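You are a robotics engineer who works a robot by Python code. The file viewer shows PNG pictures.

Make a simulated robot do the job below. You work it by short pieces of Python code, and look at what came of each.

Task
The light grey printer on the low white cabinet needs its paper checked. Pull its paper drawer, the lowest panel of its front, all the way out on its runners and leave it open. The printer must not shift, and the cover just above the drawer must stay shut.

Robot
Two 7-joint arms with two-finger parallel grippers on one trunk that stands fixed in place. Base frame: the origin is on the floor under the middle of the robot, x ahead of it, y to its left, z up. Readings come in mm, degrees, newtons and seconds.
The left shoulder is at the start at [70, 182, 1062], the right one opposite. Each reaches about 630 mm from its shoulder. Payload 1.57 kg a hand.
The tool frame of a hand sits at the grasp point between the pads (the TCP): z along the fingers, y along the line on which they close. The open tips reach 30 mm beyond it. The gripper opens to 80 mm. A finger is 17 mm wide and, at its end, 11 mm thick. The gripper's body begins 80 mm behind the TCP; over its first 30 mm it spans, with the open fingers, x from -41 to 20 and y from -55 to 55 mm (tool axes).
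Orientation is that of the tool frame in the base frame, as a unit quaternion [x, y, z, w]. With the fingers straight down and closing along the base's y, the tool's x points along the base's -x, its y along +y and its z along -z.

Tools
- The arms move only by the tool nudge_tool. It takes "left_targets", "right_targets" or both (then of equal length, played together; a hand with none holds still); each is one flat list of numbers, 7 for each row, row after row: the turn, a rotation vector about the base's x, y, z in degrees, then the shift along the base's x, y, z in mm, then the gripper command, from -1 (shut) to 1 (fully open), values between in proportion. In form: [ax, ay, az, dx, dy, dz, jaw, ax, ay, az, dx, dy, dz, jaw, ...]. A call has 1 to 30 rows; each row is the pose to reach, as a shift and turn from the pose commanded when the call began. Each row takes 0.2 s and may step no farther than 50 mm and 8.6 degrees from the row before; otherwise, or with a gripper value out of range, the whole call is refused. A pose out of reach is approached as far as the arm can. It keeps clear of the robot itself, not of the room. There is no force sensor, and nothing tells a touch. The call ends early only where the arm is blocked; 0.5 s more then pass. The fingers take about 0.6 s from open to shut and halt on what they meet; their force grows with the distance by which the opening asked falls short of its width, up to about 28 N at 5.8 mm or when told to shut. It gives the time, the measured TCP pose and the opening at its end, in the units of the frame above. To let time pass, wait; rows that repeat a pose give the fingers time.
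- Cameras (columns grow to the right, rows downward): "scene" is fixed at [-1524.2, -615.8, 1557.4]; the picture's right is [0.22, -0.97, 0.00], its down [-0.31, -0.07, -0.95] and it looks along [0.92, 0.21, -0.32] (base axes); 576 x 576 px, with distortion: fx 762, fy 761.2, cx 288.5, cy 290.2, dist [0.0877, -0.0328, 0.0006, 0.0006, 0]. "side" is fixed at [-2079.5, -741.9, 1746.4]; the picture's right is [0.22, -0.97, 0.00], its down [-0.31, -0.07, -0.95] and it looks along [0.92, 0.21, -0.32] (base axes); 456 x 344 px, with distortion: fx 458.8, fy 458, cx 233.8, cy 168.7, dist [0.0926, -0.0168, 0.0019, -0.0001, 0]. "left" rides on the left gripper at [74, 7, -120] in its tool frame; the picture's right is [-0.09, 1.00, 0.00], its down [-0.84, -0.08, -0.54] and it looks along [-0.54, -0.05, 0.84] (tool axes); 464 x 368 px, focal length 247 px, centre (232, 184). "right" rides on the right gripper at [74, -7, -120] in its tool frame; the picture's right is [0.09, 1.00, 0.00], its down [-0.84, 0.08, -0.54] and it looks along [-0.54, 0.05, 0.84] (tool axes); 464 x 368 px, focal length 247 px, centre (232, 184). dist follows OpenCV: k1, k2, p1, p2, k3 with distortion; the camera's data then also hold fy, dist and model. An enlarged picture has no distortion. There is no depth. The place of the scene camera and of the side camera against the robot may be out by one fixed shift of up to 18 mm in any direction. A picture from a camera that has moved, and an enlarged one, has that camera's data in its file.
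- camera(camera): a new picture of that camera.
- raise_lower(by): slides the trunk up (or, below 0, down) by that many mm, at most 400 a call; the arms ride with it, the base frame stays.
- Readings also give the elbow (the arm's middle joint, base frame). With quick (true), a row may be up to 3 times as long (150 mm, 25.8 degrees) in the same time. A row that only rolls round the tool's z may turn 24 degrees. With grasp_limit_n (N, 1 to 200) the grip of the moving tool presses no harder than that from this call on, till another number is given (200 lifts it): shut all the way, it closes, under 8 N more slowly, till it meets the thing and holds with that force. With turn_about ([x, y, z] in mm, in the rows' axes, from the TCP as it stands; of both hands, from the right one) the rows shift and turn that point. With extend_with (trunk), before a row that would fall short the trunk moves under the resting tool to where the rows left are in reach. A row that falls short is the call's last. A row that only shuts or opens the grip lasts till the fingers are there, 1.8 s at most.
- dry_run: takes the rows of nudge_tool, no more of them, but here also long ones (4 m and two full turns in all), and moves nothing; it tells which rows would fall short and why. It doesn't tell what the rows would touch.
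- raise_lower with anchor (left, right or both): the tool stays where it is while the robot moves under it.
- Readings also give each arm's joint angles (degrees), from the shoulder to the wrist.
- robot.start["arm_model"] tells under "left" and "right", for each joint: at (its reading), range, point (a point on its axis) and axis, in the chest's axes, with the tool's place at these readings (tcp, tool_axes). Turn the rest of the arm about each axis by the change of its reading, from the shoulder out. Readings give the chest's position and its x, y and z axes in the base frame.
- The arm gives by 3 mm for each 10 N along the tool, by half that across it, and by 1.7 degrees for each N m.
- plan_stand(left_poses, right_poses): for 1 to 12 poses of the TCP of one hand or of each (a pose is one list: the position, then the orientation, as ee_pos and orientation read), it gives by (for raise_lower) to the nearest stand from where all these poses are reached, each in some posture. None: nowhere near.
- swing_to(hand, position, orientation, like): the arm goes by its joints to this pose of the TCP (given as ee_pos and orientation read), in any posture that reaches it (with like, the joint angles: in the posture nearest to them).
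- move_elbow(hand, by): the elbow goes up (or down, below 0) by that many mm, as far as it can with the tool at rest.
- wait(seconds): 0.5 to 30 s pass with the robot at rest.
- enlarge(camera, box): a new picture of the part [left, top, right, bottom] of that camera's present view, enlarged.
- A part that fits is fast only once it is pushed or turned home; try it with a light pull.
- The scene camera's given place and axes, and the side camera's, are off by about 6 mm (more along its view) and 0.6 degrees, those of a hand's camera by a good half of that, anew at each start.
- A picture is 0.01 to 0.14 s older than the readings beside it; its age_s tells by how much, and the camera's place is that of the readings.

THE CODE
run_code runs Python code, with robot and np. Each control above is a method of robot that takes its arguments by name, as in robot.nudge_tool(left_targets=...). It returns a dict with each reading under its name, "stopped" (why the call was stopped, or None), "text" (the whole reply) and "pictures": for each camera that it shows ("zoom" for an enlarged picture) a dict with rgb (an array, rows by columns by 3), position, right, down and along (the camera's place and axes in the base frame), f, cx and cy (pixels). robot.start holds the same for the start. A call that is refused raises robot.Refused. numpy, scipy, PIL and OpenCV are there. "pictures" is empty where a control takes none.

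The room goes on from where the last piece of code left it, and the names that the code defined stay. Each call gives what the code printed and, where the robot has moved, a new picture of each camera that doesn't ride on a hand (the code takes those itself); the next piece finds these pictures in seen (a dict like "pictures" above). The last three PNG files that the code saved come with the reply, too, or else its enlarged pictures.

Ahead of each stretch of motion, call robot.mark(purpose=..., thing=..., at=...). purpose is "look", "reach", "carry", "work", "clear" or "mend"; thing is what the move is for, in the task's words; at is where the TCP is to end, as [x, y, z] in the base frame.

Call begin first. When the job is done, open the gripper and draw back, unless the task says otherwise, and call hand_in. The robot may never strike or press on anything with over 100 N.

Request:
begin()

```text
The code runs in /workdir/runs/start0.
t: 0.0
left_ee_pos: [330.8, -13.5, 1058.1]
left_orientation: [-0.001, 1.0, 0.001, -0.001]
left_finger_gap: 80.0
left_joint angles: [119.5, -1.7, -74.0, 62.6, 111.6, -115.2, 73.6]
left_elbow: [253.7, 154.2, 1177.0]
right_ee_pos: [241.8, -365.4, 1026.9]
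right_orientation: [0.0, 1.0, 0.001, -0.001]
right_finger_gap: 79.8
right_joint angles: [22.7, 112.7, 4.8, 100.5, 117.9, -112.6, 12.5]
right_elbow: [54.9, -382.9, 1150.7]
trunk travel left (down, up): [-700.0, 240.0]
chest position: [2.2, -2.3, 1062.5]
chest axes: [[1.0, 0.0, -0.0019], [0.0, 1.0, 0.002], [0.0019, -0.002, 1.0]]
at 0 s; pictures: scene, side
```

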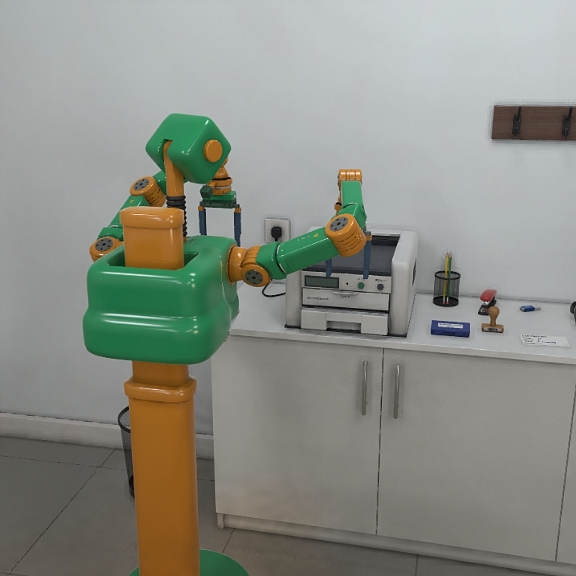

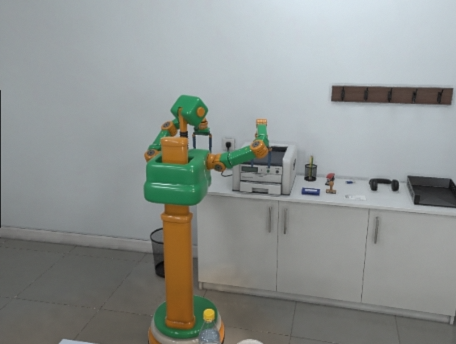

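```python
from PIL import Image
import json
def save(p,name,scale=1):
    im=Image.fromarray(np.asarray(p['rgb']).astype('uint8'))
    if scale!=1: im=im.resize((int(im.width*scale),int(im.height*scale)),Image.LANCZOS)
    im.save(name)
def meta(p): return {k:(np.round(v,4).tolist() if not isinstance(v,str) else v) for k,v in p.items() if k!='rgb'}
print(robot.start.keys())
z1=robot.enlarge(camera='scene',box=[275,215,425,365])['pictures']['zoom']; print(meta(z1), z1['rgb'].shape)
save(z1,'z1.png')
r0=robot.camera(camera='right')['pictures']['right']; print(meta(r0)); save(r0,'r0.png',2)
l0=robot.camera(camera='left')['pictures']['left']; print(meta(l0)); save(l0,'l0.png',2)
print(robot.start['arm_model'])
for k,p in robot.start['pictures'].items(): print(k,meta(p))
```

```text
dict_keys(['stopped', 'text', 't', 'left_ee_pos', 'left_orientation', 'left_finger_gap', 'left_joint angles', 'left_elbow', 'right_ee_pos', 'right_orientation', 'right_finger_gap', 'right_joint angles', 'right_elbow', 'trunk travel left (down, up)', 'chest position', 'chest axes', 'pictures', 'arm_model'])
{'position': [-1524.2, -615.8, 1557.4], 'right': [0.2242, -0.9745, 0.0], 'down': [-0.3113, -0.0716, -0.9476], 'along': [0.9235, 0.2125, -0.3194], 'f': 2924.7, 'cx': 52.6, 'cy': 288.7, 'age_s': 0.078} (576, 576, 3)
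{'position': [168.5, -371.5, 1147.1], 'right': [-0.0929, 0.9957, 0.0016], 'down': [0.8361, 0.0771, 0.5431], 'along': [0.5406, 0.0518, -0.8396], 'f': 247.0, 'cx': 232.0, 'cy': 184.0, 'age_s': 0.05}
{'position': [256.4, -5.6, 1177.2], 'right': [0.0904, 0.9959, 0.0023], 'down': [0.8369, -0.0773, 0.5419], 'along': [0.5399, -0.047, -0.8405], 'f': 247.0, 'cx': 232.0, 'cy': 184.0, 'age_s': 0.048}
{'left': {'at': [119.5, -1.74, -74.03, 62.63, 111.63, -115.17, 73.58], 'range': [[-66.0, 170.0], [-23.0, 147.0], [-147.0, 147.0], [2.0, 144.0], [-164.0, 164.0], [-115.0, 115.0], [-172.0, 172.0]], 'point': [[68.0, 131.9, -0.3], [68.0, 184.1, -0.4], [124.9, 182.2, 31.9], [254.2, 156.2, 112.5], [289.6, 109.6, 147.6], [324.8, -9.2, 206.4], [324.9, -9.4, 151.4]], 'axis': [[0.0, -1.0, 0.002], [-0.4941, 0.0017, 0.8694], [-0.869, 0.0294, -0.4939], [0.4677, -0.2767, -0.8394], [-0.2562, 0.8665, -0.4283], [-0.9588, -0.2841, -0.0014], [-0.0023, 0.0029, 1.0]], 'slides': [False, False, False, False, False, False, False], 'tcp': [325.3, -9.8, -3.6], 'tool_axes': [[-1.0, -0.0016, -0.0023], [-0.0016, 1.0, -0.0029], [0.0023, -0.0029, -1.0]]}, 'right': {'at': [22.75, 112.71, 4.82, 100.49, 117.92, -112.56, 12.47], 'range': [[-66.0, 170.0], [-23.0, 147.0], [-147.0, 147.0], [2.0, 144.0], [-164.0, 164.0], [-115.0, 115.0], [-172.0, 172.0]], 'point': [[68.0, -127.7, 0.2], [68.0, -179.9, 0.3], [58.2, -240.3, 23.7], [55.1, -380.5, 88.6], [113.6, -387.7, 123.3], [237.0, -360.2, 176.1], [237.2, -360.4, 121.1]], 'axis': [[0.0, -1.0, 0.002], [-0.9215, -0.0008, -0.3884], [-0.1499, -0.9218, 0.3576], [-0.4345, 0.3863, 0.8137], [0.9006, 0.2005, 0.3857], [0.216, -0.9764, 0.0034], [0.0028, -0.0029, -1.0]], 'slides': [False, False, False, False, False, False, False], 'tcp': [237.6, -360.8, -33.9], 'tool_axes': [[-1.0, 0.0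, -0.0028], [0.0, 1.0, -0.0029], [0.0028, -0.0029, -1.0]]}}
scene {'position': [-1524.2, -615.8, 1557.4], 'right': [0.2242, -0.9745, 0.0], 'down': [-0.3113, -0.0716, -0.9476], 'along': [0.9235, 0.2125, -0.3194], 'f': 762.0, 'cx': 288.5, 'cy': 290.2, 'fy': 761.2, 'dist': [0.0877, -0.0328, 0.0006, 0.0006, 0.0], 'model': 'radial', 'age_s': 0.078}
right {'position': [168.5, -371.5, 1147.1], 'right': [-0.0929, 0.9957, 0.0016], 'down': [0.8361, 0.0771, 0.5431], 'along': [0.5406, 0.0518, -0.8396], 'f': 247.0, 'cx': 232.0, 'cy': 184.0, 'age_s': 0.05}
left {'position': [256.4, -5.6, 1177.2], 'right': [0.0904, 0.9959, 0.0023], 'down': [0.8369, -0.0773, 0.5419], 'along': [0.5399, -0.047, -0.8405], 'f': 247.0, 'cx': 232.0, 'cy': 184.0, 'age_s': 0.048}
side {'position': [-2079.5, -741.9, 1746.4], 'right': [0.2225, -0.9749, 0.0], 'down': [-0.3103, -0.0708, -0.948], 'along': [0.9242, 0.211, -0.3183], 'f': 458.8, 'cx': 233.8, 'cy': 168.7, 'fy': 458.0, 'dist': [0.0926, -0.0168, 0.0019, -0.0001, 0.0], 'model': 'radial', 'age_s': 0.118}
at 0 s; pictures: z1.png, r0.png, l0.png
```

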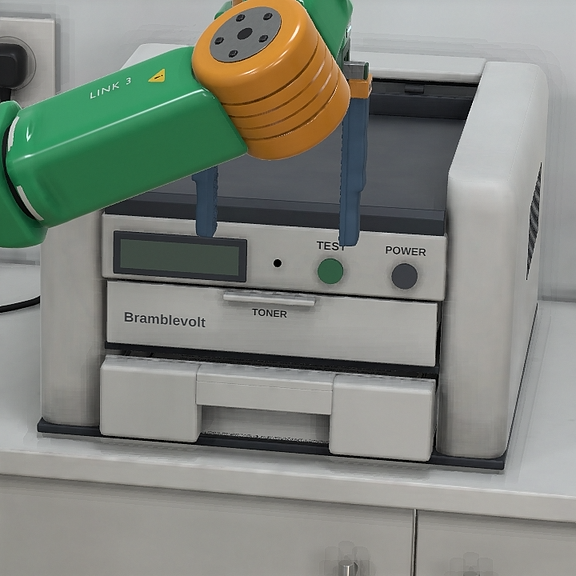

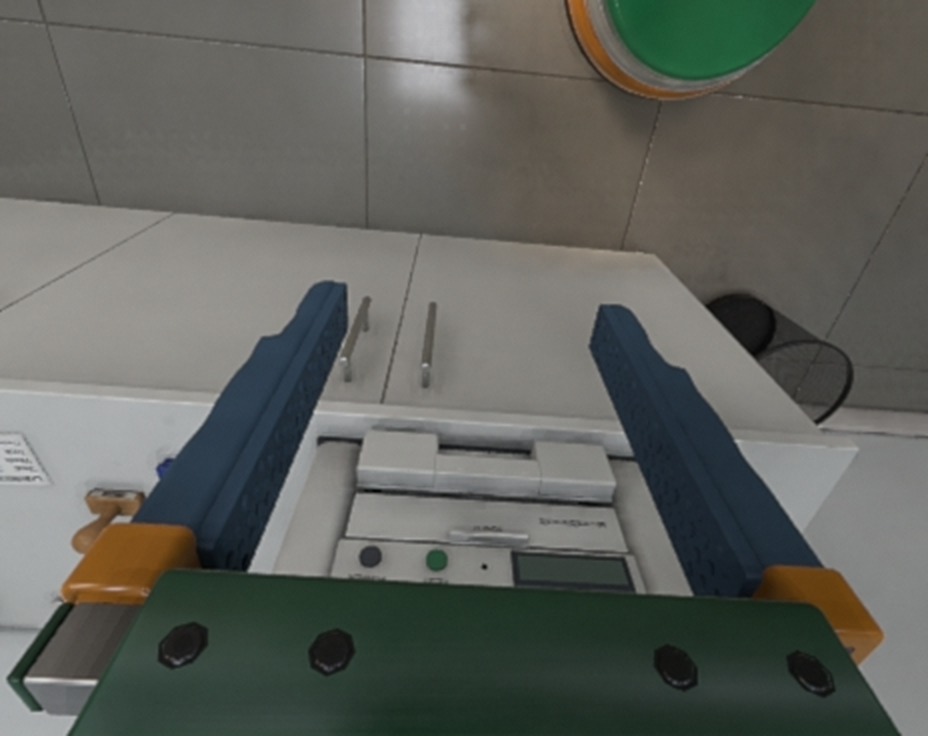

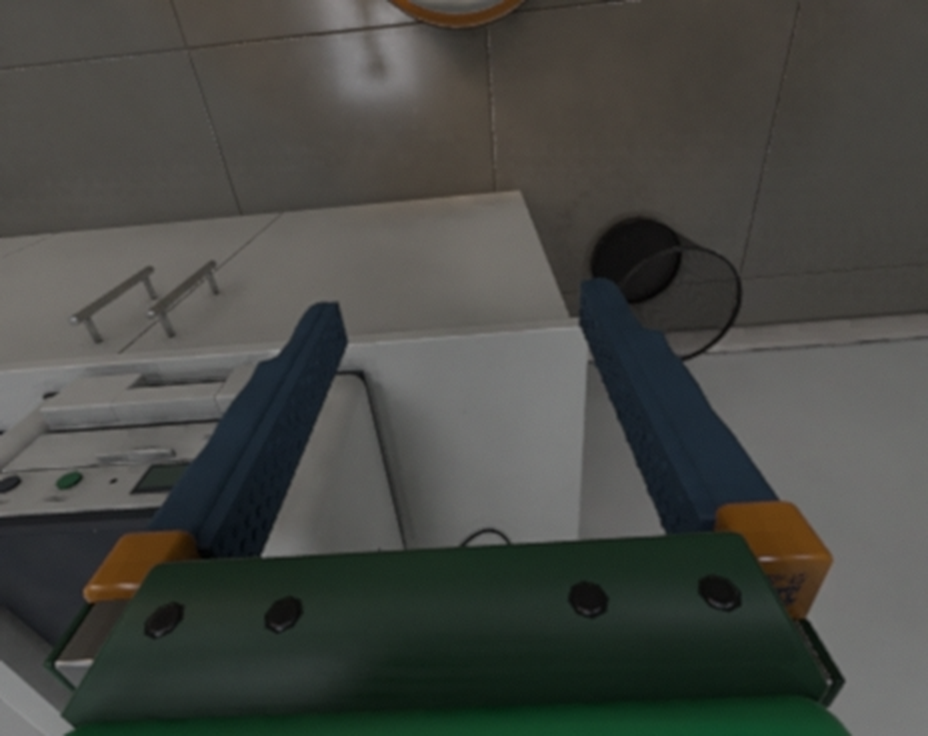

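```python
z2=robot.enlarge(camera='scene',box=[296,270,392,366])['pictures']['zoom']; print(meta(z2), z2['rgb'].shape); save(z2,'z2.png',2)
zr=robot.enlarge(camera='right',box=[150,190,330,310])['pictures']['zoom']; print(meta(zr), zr['rgb'].shape); save(zr,'zr.png',2)
zl=robot.enlarge(camera='left',box=[0,160,140,280])['pictures']['zoom']; print(meta(zl), zl['rgb'].shape); save(zl,'zl.png',2)
```

```text
{'position': [-1524.2, -615.8, 1557.4], 'right': [0.2242, -0.9745, 0.0], 'down': [-0.3113, -0.0716, -0.9476], 'along': [0.9235, 0.2125, -0.3194], 'f': 4572.6, 'cx': -44.3, 'cy': 121.1, 'age_s': 0.078} (576, 576, 3)
{'position': [168.5, -371.5, 1147.1], 'right': [-0.0929, 0.9957, 0.0016], 'down': [0.8361, 0.0771, 0.5431], 'along': [0.5406, 0.0518, -0.8396], 'f': 636.7, 'cx': 211.4, 'cy': 13.9, 'age_s': 0.05} (368, 464, 3)
{'position': [256.4, -5.6, 1177.2], 'right': [0.0904, 0.9959, 0.0023], 'down': [0.8369, -0.0773, 0.5419], 'along': [0.5399, -0.047, -0.8405], 'f': 757.4, 'cx': 711.5, 'cy': 73.6, 'age_s': 0.048} (368, 464, 3)
at 0 s; pictures: z2.png, zr.png, zl.png
```

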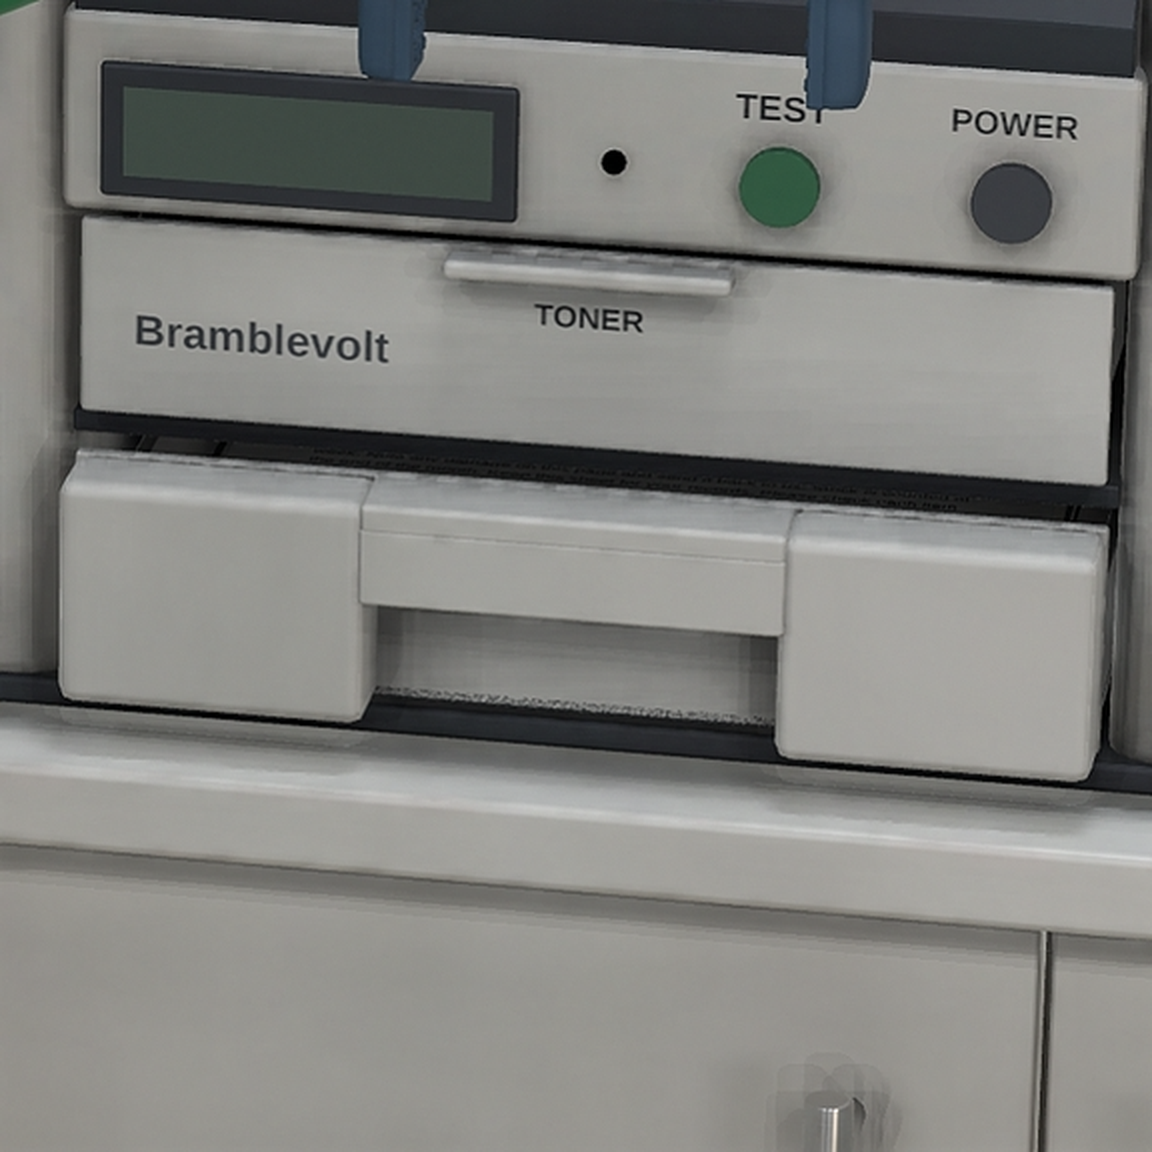

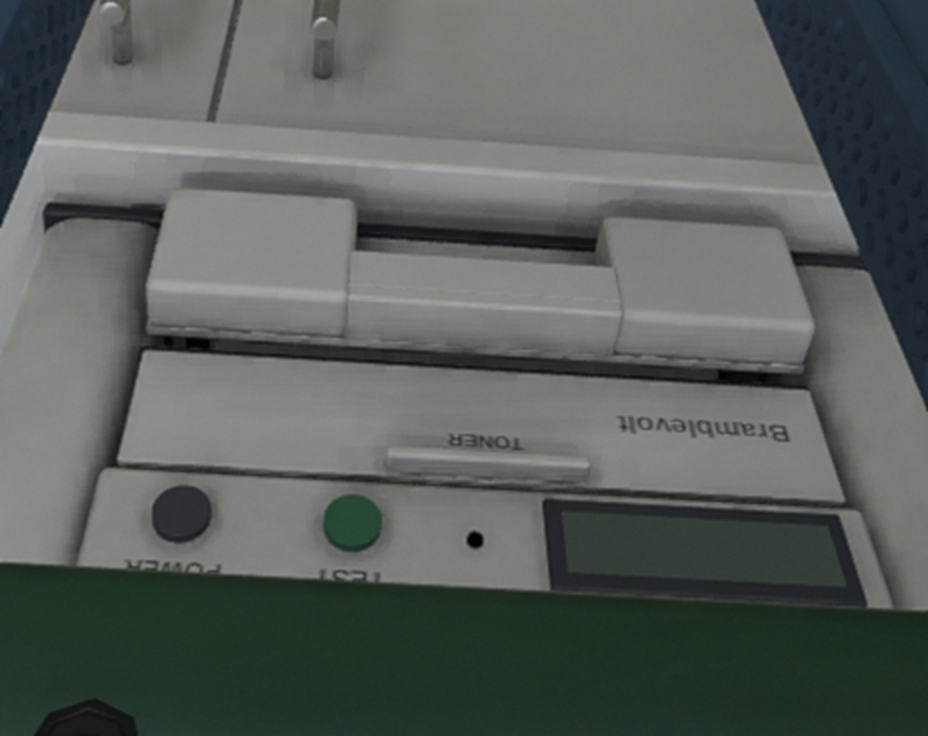

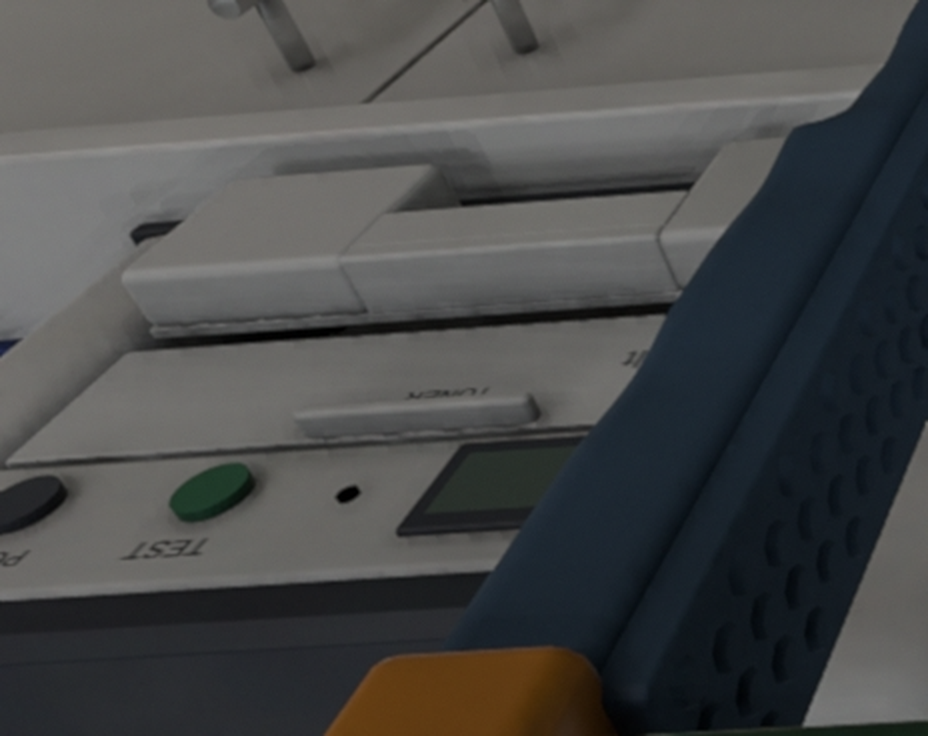

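```python
def ray(p,u,v,s=2):
    u=(u+0.5)/s-0.5; v=(v+0.5)/s-0.5
    d=np.array(p['along'])+np.array(p['right'])*(u-p['cx'])/p['f']+np.array(p['down'])*(v-p['cy'])/p['f']
    return np.array(p['position'],float),d/np.linalg.norm(d)
def tri(rs):
    A=np.zeros((3,3));b=np.zeros(3)
    for o,d in rs:
        M=np.eye(3)-np.outer(d,d);A+=M;b+=M@o
    x=np.linalg.solve(A,b)
    return x,[round(float(np.linalg.norm(np.cross(x-o,d))),1) for o,d in rs]
def proj(p,X,s=2):
    d=np.array(X,float)-np.array(p['position']);z=d@np.array(p['along'])
    return np.array([(p['cx']+p['f']*(d@np.array(p['right']))/z+.5)*s-.5,(p['cy']+p['f']*(d@np.array(p['down']))/z+.5)*s-.5])
F={'led':[(614,162),(475,540),(348,494)],'test':[(779,188),(352,523),(210,494)],'power':[(1011,204),(181,514),(22,506)],
'lipBR':[(783,636),(352,252),(385,213)],'lipBL':[(361,603),(613,266),(686,191)],
'lipTR':[(786,550),(349,295),(341,260)],'lipTL':[(362,519),(620,312),(660,236)],
'lipTRback':[(797,513),(345,337),(366,312)],'lipTLback':[(373,481),(615,352),(681,288)],
'drTR':[(1100,565),(148,284),(125,278)],'drTL':[(62,490),(812,328),None],
'drBR':[(1090,779),(176,191),(232,182)],'drBL':[(62,697),(778,229),None],
'recBR':[(780,755),(354,200),(432,165)],'recBL':[(358,720),(604,219),(731,143)],
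'tonTR':[(1113,288),(118,464),(6,464)],'tonBR':[(1106,485),(143,351),(130,353)],'tonTL':[(83,218),(845,502),None],'tonBL':[(81,407),(809,390),None],
'tabR':[(731,287),(387,458),(297,420)],'tabL':[(446,268),(590,467),(531,402)],
'doorgap':[(1046,932),(212,121),(366,101)],
'disp_TR':[(519,88),(553,592),(399,533)],'disp_BR':[(517,222),(543,500),(461,445)]}
P={}
for k,v in F.items():
    rs=[ray(p,*uv) for p,uv in zip([z2,zr,zl],v) if uv]
    x,e=tri(rs);P[k]=x
    s=''
    if v[2]: s=str(np.round(tri(rs[1:])[0],1))+str(tri(rs[1:])[1])
    print(k,np.round(x,1),e,s, np.round(tri(rs[:2])[0],1))
```

```text
led [ 528.8 -318.2  885. ] [5.3, 5.0, 1.6] [ 529.  -319.8  887.3][2.6, 2.6] [ 553.7 -314.1  872.6]
test [ 527.5 -358.3  882.1] [5.7, 5.2, 1.5] [ 528.3 -360.2  884.3][2.5, 2.5] [ 546.9 -356.2  872.3]
power [ 527.9 -413.2  881.9] [5.5, 5.7, 1.1] [ 529.5 -415.6  883.2][3.0, 3.0] [ 538.4 -412.9  876.8]
lipBR [ 510.3 -364.7  774.3] [4.7, 4.3, 1.8] [ 510.5 -366.2  776.5][2.2, 2.2] [ 520.6 -363.3  767.6]
lipBL [ 509.4 -262.7  774.5] [4.9, 3.0, 2.8] [ 508.6 -264.2  778.2][1.0, 1.0] [ 521.4 -258.7  765.8]
lipTR [ 511.1 -365.   797. ] [5.6, 4.1, 2.3] [ 510.9 -366.4  800.2][1.6, 1.6] [ 523.2 -363.1  788.7]
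lipTL [ 511.7 -262.4  796. ] [5.6, 3.7, 3.1] [ 510.6 -263.9  800.4][1.3, 1.3] [ 527.7 -257.4  785.2]
lipTRback [ 530.3 -365.   799.5] [5.7, 4.6, 2.1] [ 530.3 -366.5  802.4][2.0, 2.0] [ 544.  -363.1  790.8]
lipTLback [ 530.1 -261.5  799. ] [5.4, 3.8, 2.8] [ 529.  -262.9  803.1][1.4, 1.4] [ 547.2 -256.4  788. ]
drTR [ 512.6 -438.8  797.2] [4.2, 4.5, 0.9] [ 514.4 -441.5  796.9][2.3, 2.3] [ 517.1 -438.8  794.7]
drTL [ 528.1 -181.5  786.5] [0.4, 0.4]  [ 528.1 -181.5  786.5]
drBR [ 511.9 -438.4  743.8] [4.5, 4.1, 1.8] [ 511.8 -439.2  746.5][2.1, 2.1] [ 519.6 -438.   738.5]
drBL [ 523.1 -183.4  734.1] [1.0, 1.0]  [ 523.1 -183.4  734.1]
recBR [ 510.4 -365.4  744.1] [5.3, 3.8, 2.3] [ 510.4 -367.   746.9][1.5, 1.5] [ 519.4 -363.8  737.3]
recBL [ 512.5 -261.7  742.6] [4.6, 3.4, 2.5] [ 511.7 -263.1  746.2][1.6, 1.6] [ 524.  -258.1  734.3]
tonTR [ 531.2 -437.5  861.2] [5.1, 6.0, 1.5] [ 533. -440.  862.][3.5, 3.5] [ 539.3 -437.6  857.7]
tonBR [ 532.2 -438.1  810.9] [5.0, 5.4, 1.2] [ 534.2 -441.1  811. ][2.9, 2.9] [ 538.4 -438.2  807.7]
tonTL [ 551.6 -180.6  849.4] [0.6, 0.6]  [ 551.6 -180.6  849.4]
tonBL [ 546.9 -182.   801.7] [0.2, 0.2]  [ 546.9 -182.   801.7]
tabR [ 524.8 -347.9  857.5] [5.7, 5.3, 1.9] [ 524.9 -349.4  860.3][2.7, 2.7] [ 544.9 -345.3  846.6]
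tabL [ 524.2 -278.8  857.2] [5.3, 4.6, 2.2] [ 523.3 -279.9  860.9][2.2, 2.2] [ 548.1 -273.1  844. ]
doorgap [ 513.7 -427.4  696. ] [3.0, 5.1, 6.0] [ 519.  -432.2  685.8][4.2, 4.2] [ 511.2 -429.1  701. ]
disp_TR [ 528.6 -294.5  901.7] [4.8, 5.3, 1.8] [ 528.5 -295.6  904.3][3.0, 3.0] [ 559.5 -288.5  887.3]
disp_BR [ 528.4 -295.1  868.5] [5.3, 4.7, 2.0] [ 527.9 -296.4  871.7][2.3, 2.3] [ 553.2 -290.   855.4]
at 0 s; pictures: none, as the robot has not moved
```

```python
from scipy.spatial.transform import Rotation as R
def onz(p,u,v,z,s=2):
    o,d=ray(p,u,v,s);return o+d*(z-o[2])/d[2]
def hd(p,a,b,z):
    A=onz(p,*a,z);B=onz(p,*b,z);d=B-A
    return np.round(A,1),np.round(B,1),round(float(np.degrees(np.arctan2(-d[0],d[1]))),2)
print('ton top',hd(zr,(118,464),(845,502),861))
print('ton bot',hd(zr,(143,351),(809,390),811))
print('dr bot',hd(zr,(186,190),(770,228),745))
print('cab edge',hd(zr,(40,140),(828,193),735))
print('cab edge r0',hd(r0,(0,389),(857,447),735))
print('cab floor r0',hd(r0,(0,198),(655,254),60))
print('L cab edge',hd(zl,(0,156),(850,92),735))
print('L ton top',hd(zl,(6,464),(590,428),861))
print('L ton bot',hd(zl,(130,353),(660,316),811))
print('S ton top',hd(z2,(1113,288),(83,218),855))
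print('S ton bot',hd(z2,(1106,485),(81,407),805))
print('S cab edge',hd(z2,(1150,850),(0,765),728))
# tool orientations
Ra=R.from_matrix(np.array([[0,1,0],[0,0,1],[1,0,0]]).T) # cam left, y up
Rb=R.from_matrix(np.array([[0,-1,0],[0,0,-1],[1,0,0]]).T) # cam right, y down
print(Ra.as_quat(),Rb.as_quat())
for RR in (Ra,Rb):
    print(robot.plan_stand(right_poses=[[x,-314,788]+RR.as_quat().tolist() for x in (420,495,400,300,230,180)])['text'])
R0=R.from_quat(robot.start['right_orientation']);p0=np.array(robot.start['right_ee_pos'])
for RR in (Ra,Rb):
    rv=(RR*R0.inv()).as_rotvec(degrees=True)
    rows=[]
    for x in (420,495,300,200):
        rows+=list(rv)+list(np.array([x,-314,788])-p0)+[0.1]
    print(rv);print(robot.dry_run(right_targets=[float(a) for a in rows])['text'])
```

```text
ton top (array([ 539.8, -441.7,  861. ]), array([ 537.2, -187.3,  861. ]), 0.59)
ton bot (array([ 538.4, -442.2,  811. ]), array([ 536.5, -187.3,  811. ]), 0.41)
dr bot (array([ 514.9, -436.2,  745. ]), array([ 513.2, -192.9,  745. ]), 0.38)
cab edge (array([ 502.3, -496.9,  735. ]), array([ 500.4, -168.8,  735. ]), 0.33)
cab edge r0 (array([ 502.1, -815.2,  735. ]), array([497.1,  97.1, 735. ]), 0.31)
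cab floor r0 (array([  527.2, -1334.4,    60. ]), array([518.9,  99.3,  60. ]), 0.33)
L cab edge (array([ 498.4, -523.4,  735. ]), array([ 500.2, -221.9,  735. ]), -0.35)
L ton top (array([ 529.5, -436.9,  861. ]), array([ 531.5, -265.4,  861. ]), -0.66)
L ton bot (array([ 530.7, -437.9,  811. ]), array([ 531.6, -266.9,  811. ]), -0.29)
S ton top (array([ 537.8, -433.4,  855. ]), array([ 534.3, -184.7,  855. ]), 0.8)
S ton bot (array([ 538.6, -433.7,  805. ]), array([ 537.9, -183.7,  805. ]), 0.16)
S cab edge (array([ 500.2, -451.3,  728. ]), array([ 491.8, -173.9,  728. ]), 1.74)
[0.5 0.5 0.5 0.5] [ 0.5 -0.5  0.5 -0.5]
by: -100.0
by: -100.0
[ 69.14341417 -69.28197812 -69.42054208]
right hand would fall short: row 1, 2, 3, 4 (row 1: joint 3 at its end (1 is at the shoulder); short by 76.0 mm and 31.0 degrees; another posture of the arm reaches the last pose; with extend_with the robot looks for a place from which the rows are in reach)
[-69.31220042 -69.45082482  69.31220042]
right hand would fall short: row 1, 2, 3, 4 (row 1: joint 4 at its end (1 is at the shoulder); short by 193.0 mm and 77.0 degrees; another posture of the arm reaches the last pose; with extend_with the robot looks for a place from which the rows are in reach)
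at 0 s; pictures: scene, side
```

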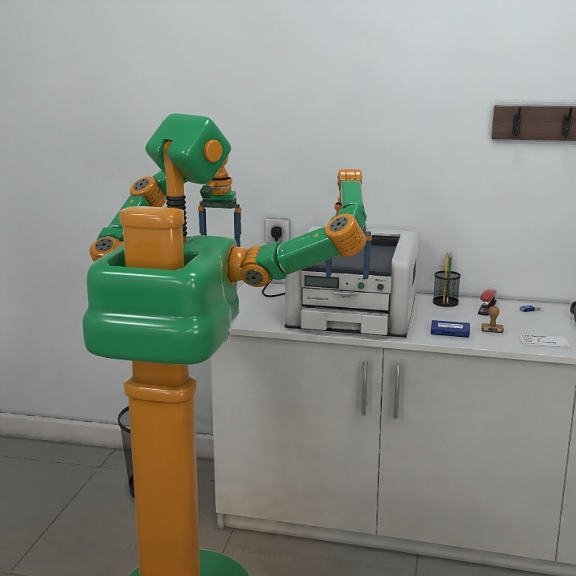

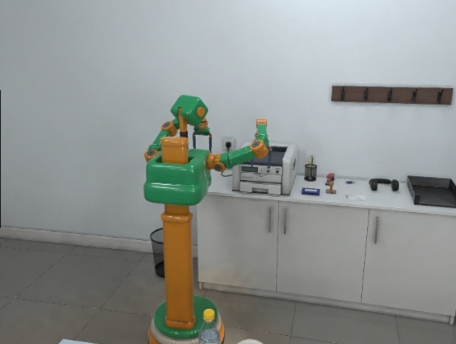

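```python
from scipy.optimize import least_squares
M=robot.start['arm_model']['right']
q0=np.array(M['at']);lim=np.array(M['range']);PT=np.array(M['point']);AX=np.array(M['axis']);AX/=np.linalg.norm(AX,axis=1)[:,None]
CH=np.array(robot.start['chest position']);CA=np.array(robot.start['chest axes']).T
print(CA)
def fk(q,dz=0):
    Rm=np.eye(3);t=np.zeros(3);pts=[]
    for i in range(7):
        pts.append(Rm@PT[i]+t)
        Ri=R.from_rotvec(AX[i]*np.radians(q[i]-q0[i])).as_matrix()
        t=t+Rm@(PT[i]-Ri@PT[i]);Rm=Rm@Ri
    p=Rm@np.array(M['tcp'])+t;Rt=Rm@np.array(M['tool_axes']).T
    c=CH+[0,0,dz]
    return CA@p+c,CA@Rt,np.array([CA@a+c for a in pts])
print(fk(q0))
def ik(p,Rt,qi,dz=0,w=0.02,qref=None):
    qref=qi if qref is None else qref
    def f(q):
        a,b,_=fk(q,dz)
        return np.r_[a-p,R.from_matrix(b@Rt.T).as_rotvec(degrees=True)*3,w*(q-qref)]
    s=least_squares(f,np.clip(qi,lim[:,0]+2.1,lim[:,1]-2.1),bounds=(lim[:,0]+2,lim[:,1]-2),max_nfev=60)
    return s.x,np.linalg.norm(s.fun[:6])
rng=np.random.default_rng(0)
import time;t0=time.time()
for nm,RR in (('a',Ra),('b',Rb)):
  for dz in (0,-100):
    sols=[]
    for k in range(14):
        qi=q0 if k==0 else rng.uniform(lim[:,0],lim[:,1])
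        q,e=ik(np.array([430,-314,788]),RR.as_matrix(),qi,dz,qref=q0,w=0.01)
        if e<1.5 and not any(np.abs(q-s).max()<10 for s in sols):
            sols.append(q);print(nm,dz,np.round(q),round(e,1),np.round(fk(q,dz)[2][3]))
print(time.time()-t0)
```

```text
[[ 1.      0.      0.0019]
 [ 0.      1.     -0.002 ]
 [-0.0019  0.002   1.    ]]
(array([ 239.73559, -363.0322 , 1027.42696]), array([[-1.00000532e+00, -5.51000000e-06,  9.00000000e-04],
       [ 5.60000000e-06,  1.00000580e+00, -9.00000000e-04],
       [-9.00000000e-04, -9.00000000e-04, -1.00001112e+00]]), array([[  70.20038, -130.0004 , 1062.3154 ],
       [  70.20057, -182.2006 , 1062.311  ],
       [  60.44503, -242.6474 , 1085.60882],
       [  57.46834, -382.9772 , 1150.23431],
       [ 116.03427, -390.2466 , 1184.80876],
       [ 239.53459, -362.8522 , 1237.4293 ],
       [ 239.63009, -362.9422 , 1182.42852]]))
a 0 [ -7.  53. -34.  85.  78.  41.  66.] 0.1 [  70. -350.  920.]
a 0 [ 14.  62. -68.  85.  94.  56.  64.] 0.1 [ 106. -366.  948.]
a 0 [  -3.   56.  -42.   85.  -97.  -45. -115.] 0.1 [  79. -355.  928.]
a 0 [  26.   64.  -86.   85.  -80.  -62. -115.] 0.0 [ 123. -368.  958.]
a 0 [-10.   5.  29.  85. 117. -32. -20.] 0.0 [  54. -213.  846.]
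a 0 [ -11.   50.  -27.   85. -108.  -37. -112.] 0.1 [  62. -343.  913.]
a -100 [-28.  48.   7. 115. 113.  15.  23.] 0.1 [  23. -346.  824.]
a -100 [   2.   82.  -48.  115.  -68.  -51. -130.] 0.0 [  87. -396.  917.]
a -100 [-12.  80. -32. 115. 111.  48.  48.] 0.1 [  78. -395.  909.]
a -100 [ -21.   26.   19.  115. -121.   10. -118.] 0.0 [  19. -286.  776.]
a -100 [-11.   6.  33. 115.  71. -33.  34.] 0.0 [  47. -216.  747.]
b 0 [-16.  35.  -5.  85.  38.  23. -93.] 0.0 [  41. -305.  883.]
b 0 [-11.   9.  25.  85. -55.  28. -24.] 0.1 [  48. -225.  848.]
b 0 [ -2.  57. -43.  85. -96. -46.  64.] 0.1 [  81. -357.  930.]
b 0 [ 21.  63. -79.  85. -82. -60.  65.] 0.0 [ 116. -368.  954.]
b -100 [-24.  33.  15. 115.  22.  -5. -76.] 0.0 [  17. -305.  788.]
b -100 [ -4.  81. -41. 115. -68. -50.  49.] 0.0 [  84. -396.  914.]
b -100 [-25.  36.  14. 115. 162.   5. 146.] 0.0 [  17. -315.  796.]
b -100 [ -26.   70.  -11.  115.  109.   38. -137.] 0.0 [  56. -387.  883.]
b -100 [  -5.   -2.   40.  115. -110.   43.   29.] 0.0 [  68. -187.  743.]
3.174328327178955
at 0 s; pictures: none, as the robot has not moved
```

```python
np.set_printoptions(suppress=True,linewidth=160)
for dz in (0,-50,-100):
    q,e=ik(np.array([420,-314,788]),Ra.as_matrix(),np.array([-3,56,-42,85,83,45,65.]),dz)
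    print('dz',dz,np.round(q),e)
    qs=q.copy()
    for x in (460,495,450,400,350,300,250,200,170):
        q,e=ik(np.array([x,-314,788]),Ra.as_matrix(),q,dz)
        print('  ',x,np.round(q),round(e,1),np.round(fk(q,dz)[2][3]))
    if dz==0 or dz==-100:
      for s in np.linspace(0,1,11):
        p,Rt,pts=fk(q0+(qs-q0)*s,dz)
        print('     swing',round(s,1),np.round(p),'tip',np.round(p+30*Rt[:,2]),'z',np.round(Rt[:,2],2),'cam',np.round(p+Rt@[74,-7,-120]))
for xs in ([420,495,400,300],[420,495,400,300,250],[420,495,400,300,220]):
    print(xs,robot.plan_stand(right_poses=[[x,-314,788]+Ra.as_quat().tolist() for x in xs])['text'])
```

```text
dz 0 [ -6.  58. -42.  87.  83.  47.  64.] 0.001331726229722914
   460 [  5.  52. -43.  79.  81.  40.  67.] 0.0 [  98. -346.  919.]
   495 [ 15.  47. -46.  68.  77.  36.  72.] 0.0 [ 125. -332.  912.]
   450 [  3.  54. -44.  81.  82.  42.  66.] 0.0 [  93. -350.  922.]
   400 [ -9.  61. -43.  91.  85.  52.  64.] 0.0 [  66. -365.  941.]
   350 [-20.  66. -45.  97.  84.  63.  63.] 0.0 [  49. -375.  959.]
   300 [-30.  69. -47. 100.  82.  74.  64.] 0.0 [  36. -380.  972.]
   250 [-38.  69. -50.  99.  78.  84.  65.] 0.0 [  24. -380.  979.]
   200 [-44.  67. -54.  96.  74.  94.  66.] 0.0 [   9. -376.  980.]
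   170 [-47.  65. -55.  92.  71.  99.  67.] 0.0 [  -2. -372.  979.]
     swing 0.0 [ 240. -363. 1027.] tip [ 240. -363.  997.] z [ 0. -0. -1.] cam [ 166. -370. 1147.]
     swing 0.1 [ 296. -359.  991.] tip [ 301. -356.  962.] z [ 0.17  0.1  -0.98] cam [ 202. -368. 1097.]
     swing 0.2 [ 346. -357.  958.] tip [ 356. -352.  930.] z [ 0.33  0.18 -0.93] cam [ 237. -363. 1048.]
     swing 0.3 [ 388. -356.  926.] tip [ 403. -350.  901.] z [ 0.47  0.22 -0.85] cam [ 268. -355. 1000.]
     swing 0.4 [ 422. -356.  896.] tip [ 441. -349.  873.] z [ 0.61  0.23 -0.76] cam [ 295. -345.  955.]
     swing 0.5 [ 447. -356.  868.] tip [ 469. -349.  848.] z [ 0.72  0.22 -0.65] cam [ 315. -333.  913.]
     swing 0.6 [ 461. -354.  842.] tip [ 486. -348.  826.] z [ 0.82  0.19 -0.54] cam [ 328. -319.  875.]
     swing 0.7 [ 465. -349.  821.] tip [ 492. -344.  808.] z [ 0.9   0.15 -0.41] cam [ 334. -303.  842.]
     swing 0.8 [ 460. -340.  804.] tip [ 488. -337.  796.] z [ 0.95  0.11 -0.28] cam [ 331. -284.  814.]
     swing 0.9 [ 444. -328.  793.] tip [ 474. -327.  789.] z [ 0.99  0.06 -0.14] cam [ 319. -263.  794.]
     swing 1.0 [ 420. -314.  788.] tip [ 450. -314.  788.] z [1. 0. 0.] cam [ 300. -240.  781.]
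dz -50 [-10.  69. -38. 104.  98.  48.  54.] 0.013808923113834902
   460 [  1.  63. -39.  95.  98.  38.  53.] 0.0 [  90. -369.  899.]
   495 [ 11.  56. -40.  86.  95.  31.  54.] 0.0 [ 112. -356.  885.]
   450 [ -1.  65. -40.  98.  98.  41.  54.] 0.0 [  86. -373.  906.]
   400 [-12.  73. -42. 107.  98.  54.  56.] 0.0 [  70. -387.  934.]
   350 [-22.  80. -46. 113.  95.  69.  58.] 0.0 [  65. -395.  958.]
   300 [-30.  84. -52. 116.  91.  82.  59.] 0.0 [  62. -398.  971.]
   250 [-38.  84. -58. 116.  84.  93.  59.] 0.0 [  54. -397.  972.]
   200 [-44.  81. -63. 112.  78. 103.  59.] 0.0 [  40. -395.  967.]
   170 [-47.  78. -66. 108.  74. 108.  59.] 0.0 [  29. -392.  962.]
dz -100 [ -7.  84. -41. 117. 111.  53.  50.] 0.020657166790272293
   460 [  3.  74. -40. 108. 114.  41.  45.] 0.0 [  92. -389.  890.]
   495 [ 13.  66. -41.  99. 115.  32.  40.] 0.0 [ 109. -377.  868.]
   450 [  3.  77. -43. 110. 113.  44.  47.] 0.0 [  90. -392.  900.]
   400 [ -5.  88. -50. 120. 109.  60.  53.] 0.0 [  82. -400.  937.]
   350 [-11.  95. -59. 127. 103.  75.  57.] 0.0 [  82. -401.  962.]
   300 [-18.  98. -68. 130.  95.  88.  58.] 0.0 [  82. -401.  971.]
   250 [-24.  98. -77. 129.  86. 100.  57.] 0.0 [  78. -402.  967.]
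   200 [-31.  94. -84. 125.  76. 111.  55.] 0.0 [  68. -402.  954.]
   170 [  24.   94. -145.  123.   71.  113.   56.] 5.6 [  53. -401.  956.]
     swing 0.0 [ 240. -363.  927.] tip [ 240. -363.  897.] z [ 0. -0. -1.] cam [ 166. -370. 1047.]
     swing 0.1 [ 289. -348.  895.] tip [ 294. -345.  866.] z [ 0.15  0.1  -0.98] cam [ 198. -361. 1002.]
     swing 0.2 [ 333. -331.  868.] tip [ 342. -325.  840.] z [ 0.29  0.19 -0.94] cam [ 227. -348.  959.]
     swing 0.3 [ 371. -314.  845.] tip [ 383. -306.  819.] z [ 0.43  0.28 -0.86] cam [ 252. -332.  920.]
     swing 0.4 [ 401. -299.  827.] tip [ 418. -289.  804.] z [ 0.55  0.34 -0.76] cam [ 274. -314.  885.]
     swing 0.5 [ 425. -288.  814.] tip [ 445. -277.  794.] z [ 0.67  0.37 -0.64] cam [ 290. -296.  855.]
     swing 0.6 [ 441. -281.  804.] tip [ 464. -270.  789.] z [ 0.78  0.37 -0.51] cam [ 302. -278.  830.]
     swing 0.7 [ 449. -281.  798.] tip [ 475. -271.  787.] z [ 0.87  0.33 -0.37] cam [ 310. -263.  811.]
     swing 0.8 [ 449. -286.  794.] tip [ 477. -279.  787.] z [ 0.94  0.26 -0.23] cam [ 312. -251.  797.]
     swing 0.9 [ 439. -298.  790.] tip [ 469. -293.  787.] z [ 0.98  0.14 -0.11] cam [ 309. -243.  787.]
     swing 1.0 [ 420. -314.  788.] tip [ 450. -314.  788.] z [1. 0. 0.] cam [ 300. -240.  781.]
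[420, 495, 400, 300] by: -100.0
[420, 495, 400, 300, 250] by: -100.0
[420, 495, 400, 300, 220] by: -100.0
at 0 s; pictures: scene, side
```

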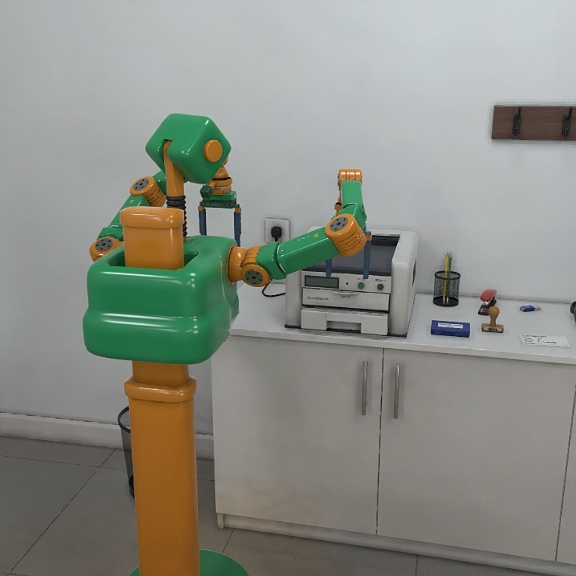

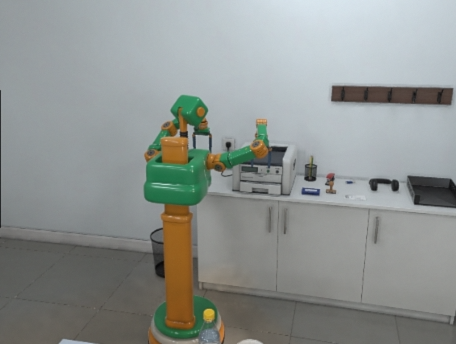

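```python
for x in (420,495,400,300,230): print(x,robot.plan_stand(right_poses=[[x,-314,788]+Ra.as_quat().tolist()])['text'])
def mkrows(poses,jaws,pc=None,Rc=None):
    pc=p0 if pc is None else pc;Rc=R0 if Rc is None else Rc
    rows=[]
    for (p,Rr),j in zip(poses,jaws):
        rows+=list((Rr*Rc.inv()).as_rotvec(degrees=True))+list(np.array(p)-pc)+[j]
    return [float(a) for a in rows]
def steps(rows):
    a=np.array(rows).reshape(-1,7);a=np.vstack([np.zeros(7),a])
    Rs=R.from_rotvec(a[:,:3],degrees=True)
    return np.round(np.linalg.norm(np.diff(a[:,3:6],axis=0),axis=1).max(),1),np.round(np.degrees((Rs[1:]*Rs[:-1].inv()).magnitude()).max(),1)
def jpath(qe,pe,N=20,mix=1.0):
    out=[]
    pa,Ra0,_=fk(q0);pb,Rb0,_=fk(qe)
    for s in np.linspace(0,1,N+1)[1:]:
        p,Rt,_=fk(q0+(qe-q0)*s)
        p=p+(p0-pa)*(1-s)+(pe-pb)*s
        pl=p0+(pe-p0)*s
        out.append((p*mix+pl*(1-mix),R.from_matrix(Rt)))
    out[-1]=(pe,Ra)
    return out
pe=np.array([400,-314,788.])
for qi in ([-3,56,-42,85,83,45,65.],[10,68,-68,91,94,63,64.]):
  qe,e=ik(pe,Ra.as_matrix(),np.array(qi))
  for mix in (1,0.5,0):
    ps=jpath(qe,pe,20,mix)
    ps2=ps+[(np.array([x,-314,788.]),Ra) for x in (450,495,400,300,230)]
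    rows=mkrows(ps2,[0.2]*len(ps2))
    d=robot.dry_run(right_targets=rows)
    print(np.round(qe),mix,steps(rows[:140]),max((p+30*r.as_matrix()[:,2])[0] for p,r in ps).round(),d['text'])
print(d)
```

```text
420 by: 0.0
495 by: -100.0
400 by: 0.0
300 by: 0.0
230 by: 0.0
[-10.  60. -42.  91.  84.  51.  64.] 1 (np.float64(34.4), np.float64(6.7)) 483.0 every row is in reach
[-10.  60. -42.  91.  84.  51.  64.] 0.5 (np.float64(24.0), np.float64(6.7)) 437.0 every row is in reach
[-10.  60. -42.  91.  84.  51.  64.] 0 (np.float64(14.6), np.float64(6.7)) 430.0 every row is in reach
[  8.  66. -70.  91.  94.  62.  63.] 1 (np.float64(34.4), np.float64(7.2)) 481.0 every row is in reach
[  8.  66. -70.  91.  94.  62.  63.] 0.5 (np.float64(24.1), np.float64(7.2)) 436.0 every row is in reach
[  8.  66. -70.  91.  94.  62.  63.] 0 (np.float64(14.6), np.float64(7.2)) 430.0 every row is in reach
{'stopped': None, 'text': 'every row is in reach', 'every row is in reach': '', 'pictures': {}}
at 0 s; pictures: scene, side
```

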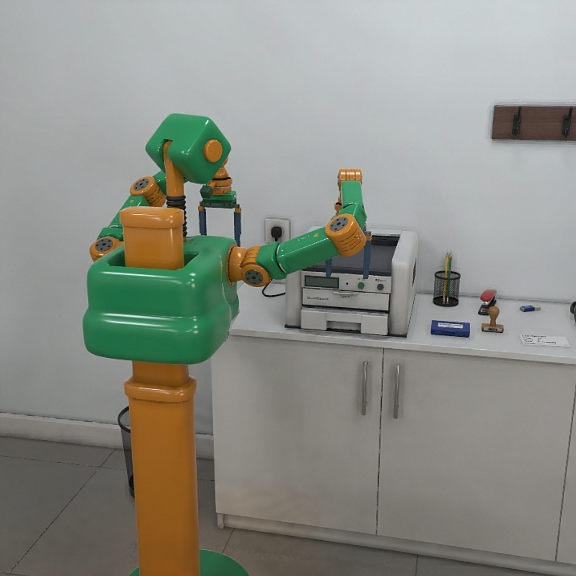

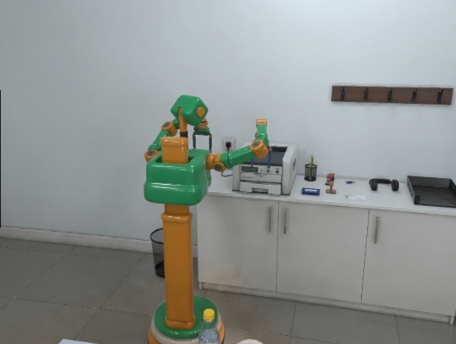

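```python
pe=np.array([435,-314,788.])
qe,e=ik(pe,Ra.as_matrix(),np.array([-3,56,-42,85,83,45,65.]))
def ease(N,a=0.15):
    t=(np.arange(N)+.5)/N;v=np.minimum(1,np.minimum(t,1-t)/a);return np.cumsum(v)/v.sum()
pa=fk(q0)[0];pb=fk(qe)[0];ps=[];jw=[]
for s in ease(22):
    p,Rt,_=fk(q0+(qe-q0)*s);p=p+(p0-pa)*(1-s)+(pe-pb)*s
    ps.append((0.35*p+0.65*(p0+(pe-p0)*s),R.from_matrix(Rt)));jw.append(1-0.9*min(1,s*1.5))
ps[-1]=(pe,Ra)
rows=mkrows(ps,jw)
print(steps(rows),max((p+30*r.as_matrix()[:,2])[0] for p,r in ps))
d=robot.dry_run(right_targets=mkrows(ps+[(np.array([x,-314,788.]),Ra) for x in (470,497,400,300,230)],jw+[0.1]*5));print(d['text'])
if d['text'].startswith('every') and steps(rows)[1]<8.5:
    robot.mark(purpose='reach',thing="the printer's paper drawer",at=pe.tolist())
    r=robot.nudge_tool(right_targets=rows);print(r['text'])
    r1=robot.camera(camera='right')['pictures']['right'];print(meta(r1));save(r1,'r1.png',2)
```

```text
(np.float64(22.2), np.float64(7.4)) 465.0
every row is in reach
t: 5.3
left_ee_pos: [330.9, -13.3, 1058.1]
left_orientation: [-0.001, 1.0, 0.001, -0.001]
left_finger_gap: 80.0
left_joint angles: [119.6, -2.0, -73.9, 62.2, 111.6, -115.5, 73.5]
left_elbow: [256.3, 151.6, 1177.4]
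right_ee_pos: [432.9, -311.5, 788.5]
right_orientation: [0.502, 0.499, 0.501, 0.499]
right_finger_gap: 44.3
right_joint angles: [12.6, 61.9, -66.4, 86.2, 94.7, 55.2, 63.1]
right_elbow: [103.8, -363.8, 946.9]
right joints allow a turn about the tool's z of: [110.0, -230.0]
trunk travel left (down, up): [-700.0, 240.0]
chest position: [1.5, -2.6, 1062.4]
chest axes: [[1.0, 0.0, -0.0022], [0.0, 1.0, 0.0017], [0.0022, -0.0017, 1.0]]
{'position': [314.0, -237.6, 781.3], 'right': [0.0007, 0.0877, 0.9962], 'down': [-0.5439, -0.8359, 0.074], 'along': [0.8392, -0.5419, 0.0471], 'f': 247.0, 'cx': 232.0, 'cy': 184.0, 'age_s': 0.036}
at 5 s; pictures: scene, side, r1.png
```

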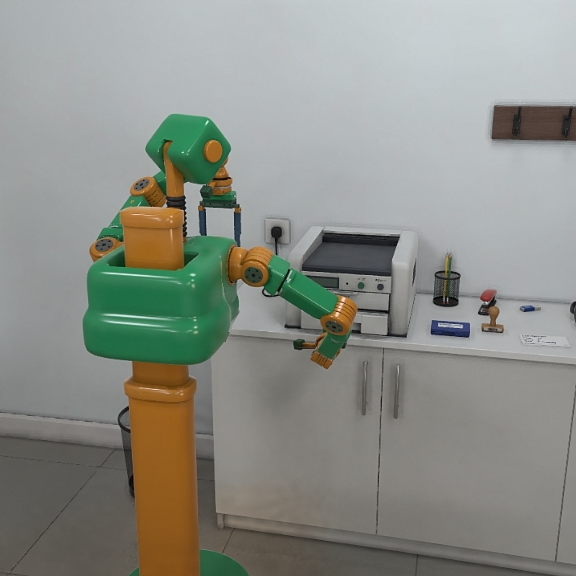

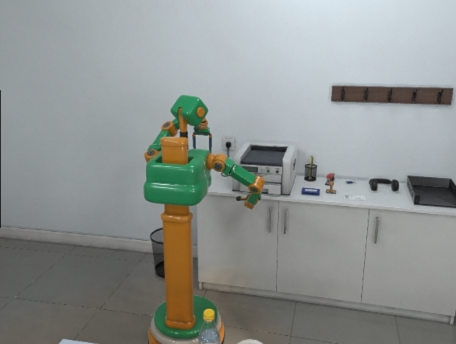

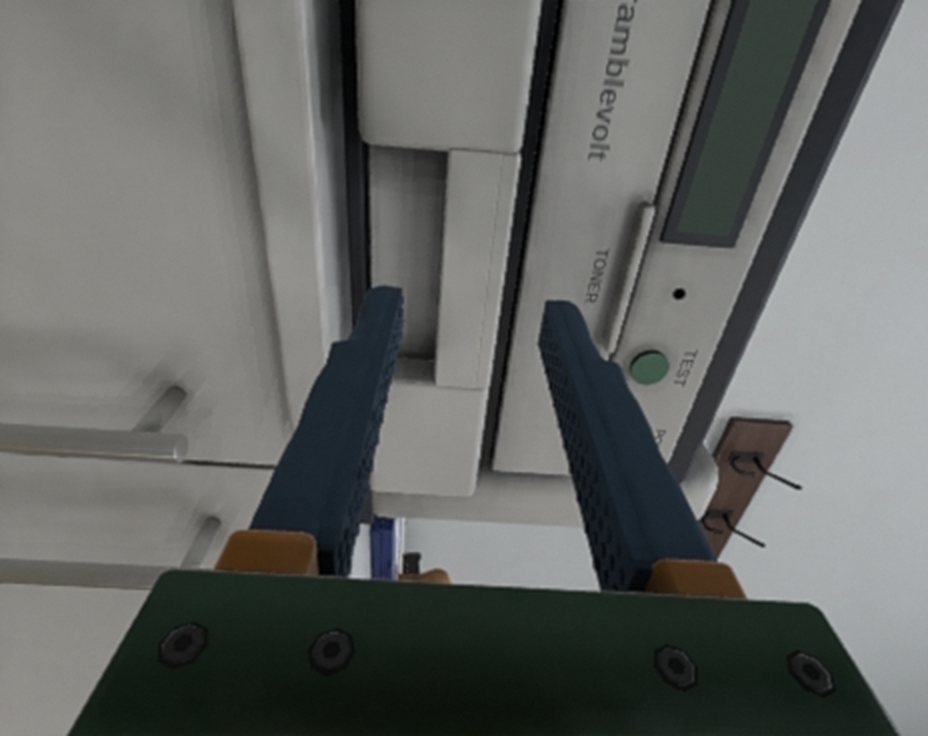

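```python
za=robot.enlarge(camera='right',box=[150,55,352,215])['pictures']['zoom'];print(meta(za));save(za,'za.png',2.5)
zb=robot.enlarge(camera='right',box=[165,130,305,241])['pictures']['zoom'];print(meta(zb));save(zb,'zb.png',2.5)
```

```text
{'position': [314.0, -237.6, 781.3], 'right': [0.0007, 0.0877, 0.9962], 'down': [-0.5439, -0.8359, 0.074], 'along': [0.8392, -0.5419, 0.0471], 'f': 567.3, 'cx': 188.4, 'cy': 296.6, 'age_s': 0.036}
{'position': [314.0, -237.6, 781.3], 'right': [0.0007, 0.0877, 0.9962], 'down': [-0.5439, -0.8359, 0.074], 'along': [0.8392, -0.5419, 0.0471], 'f': 818.6, 'cx': 222.1, 'cy': 179.0, 'age_s': 0.036}
at 5 s; pictures: za.png, zb.png
```

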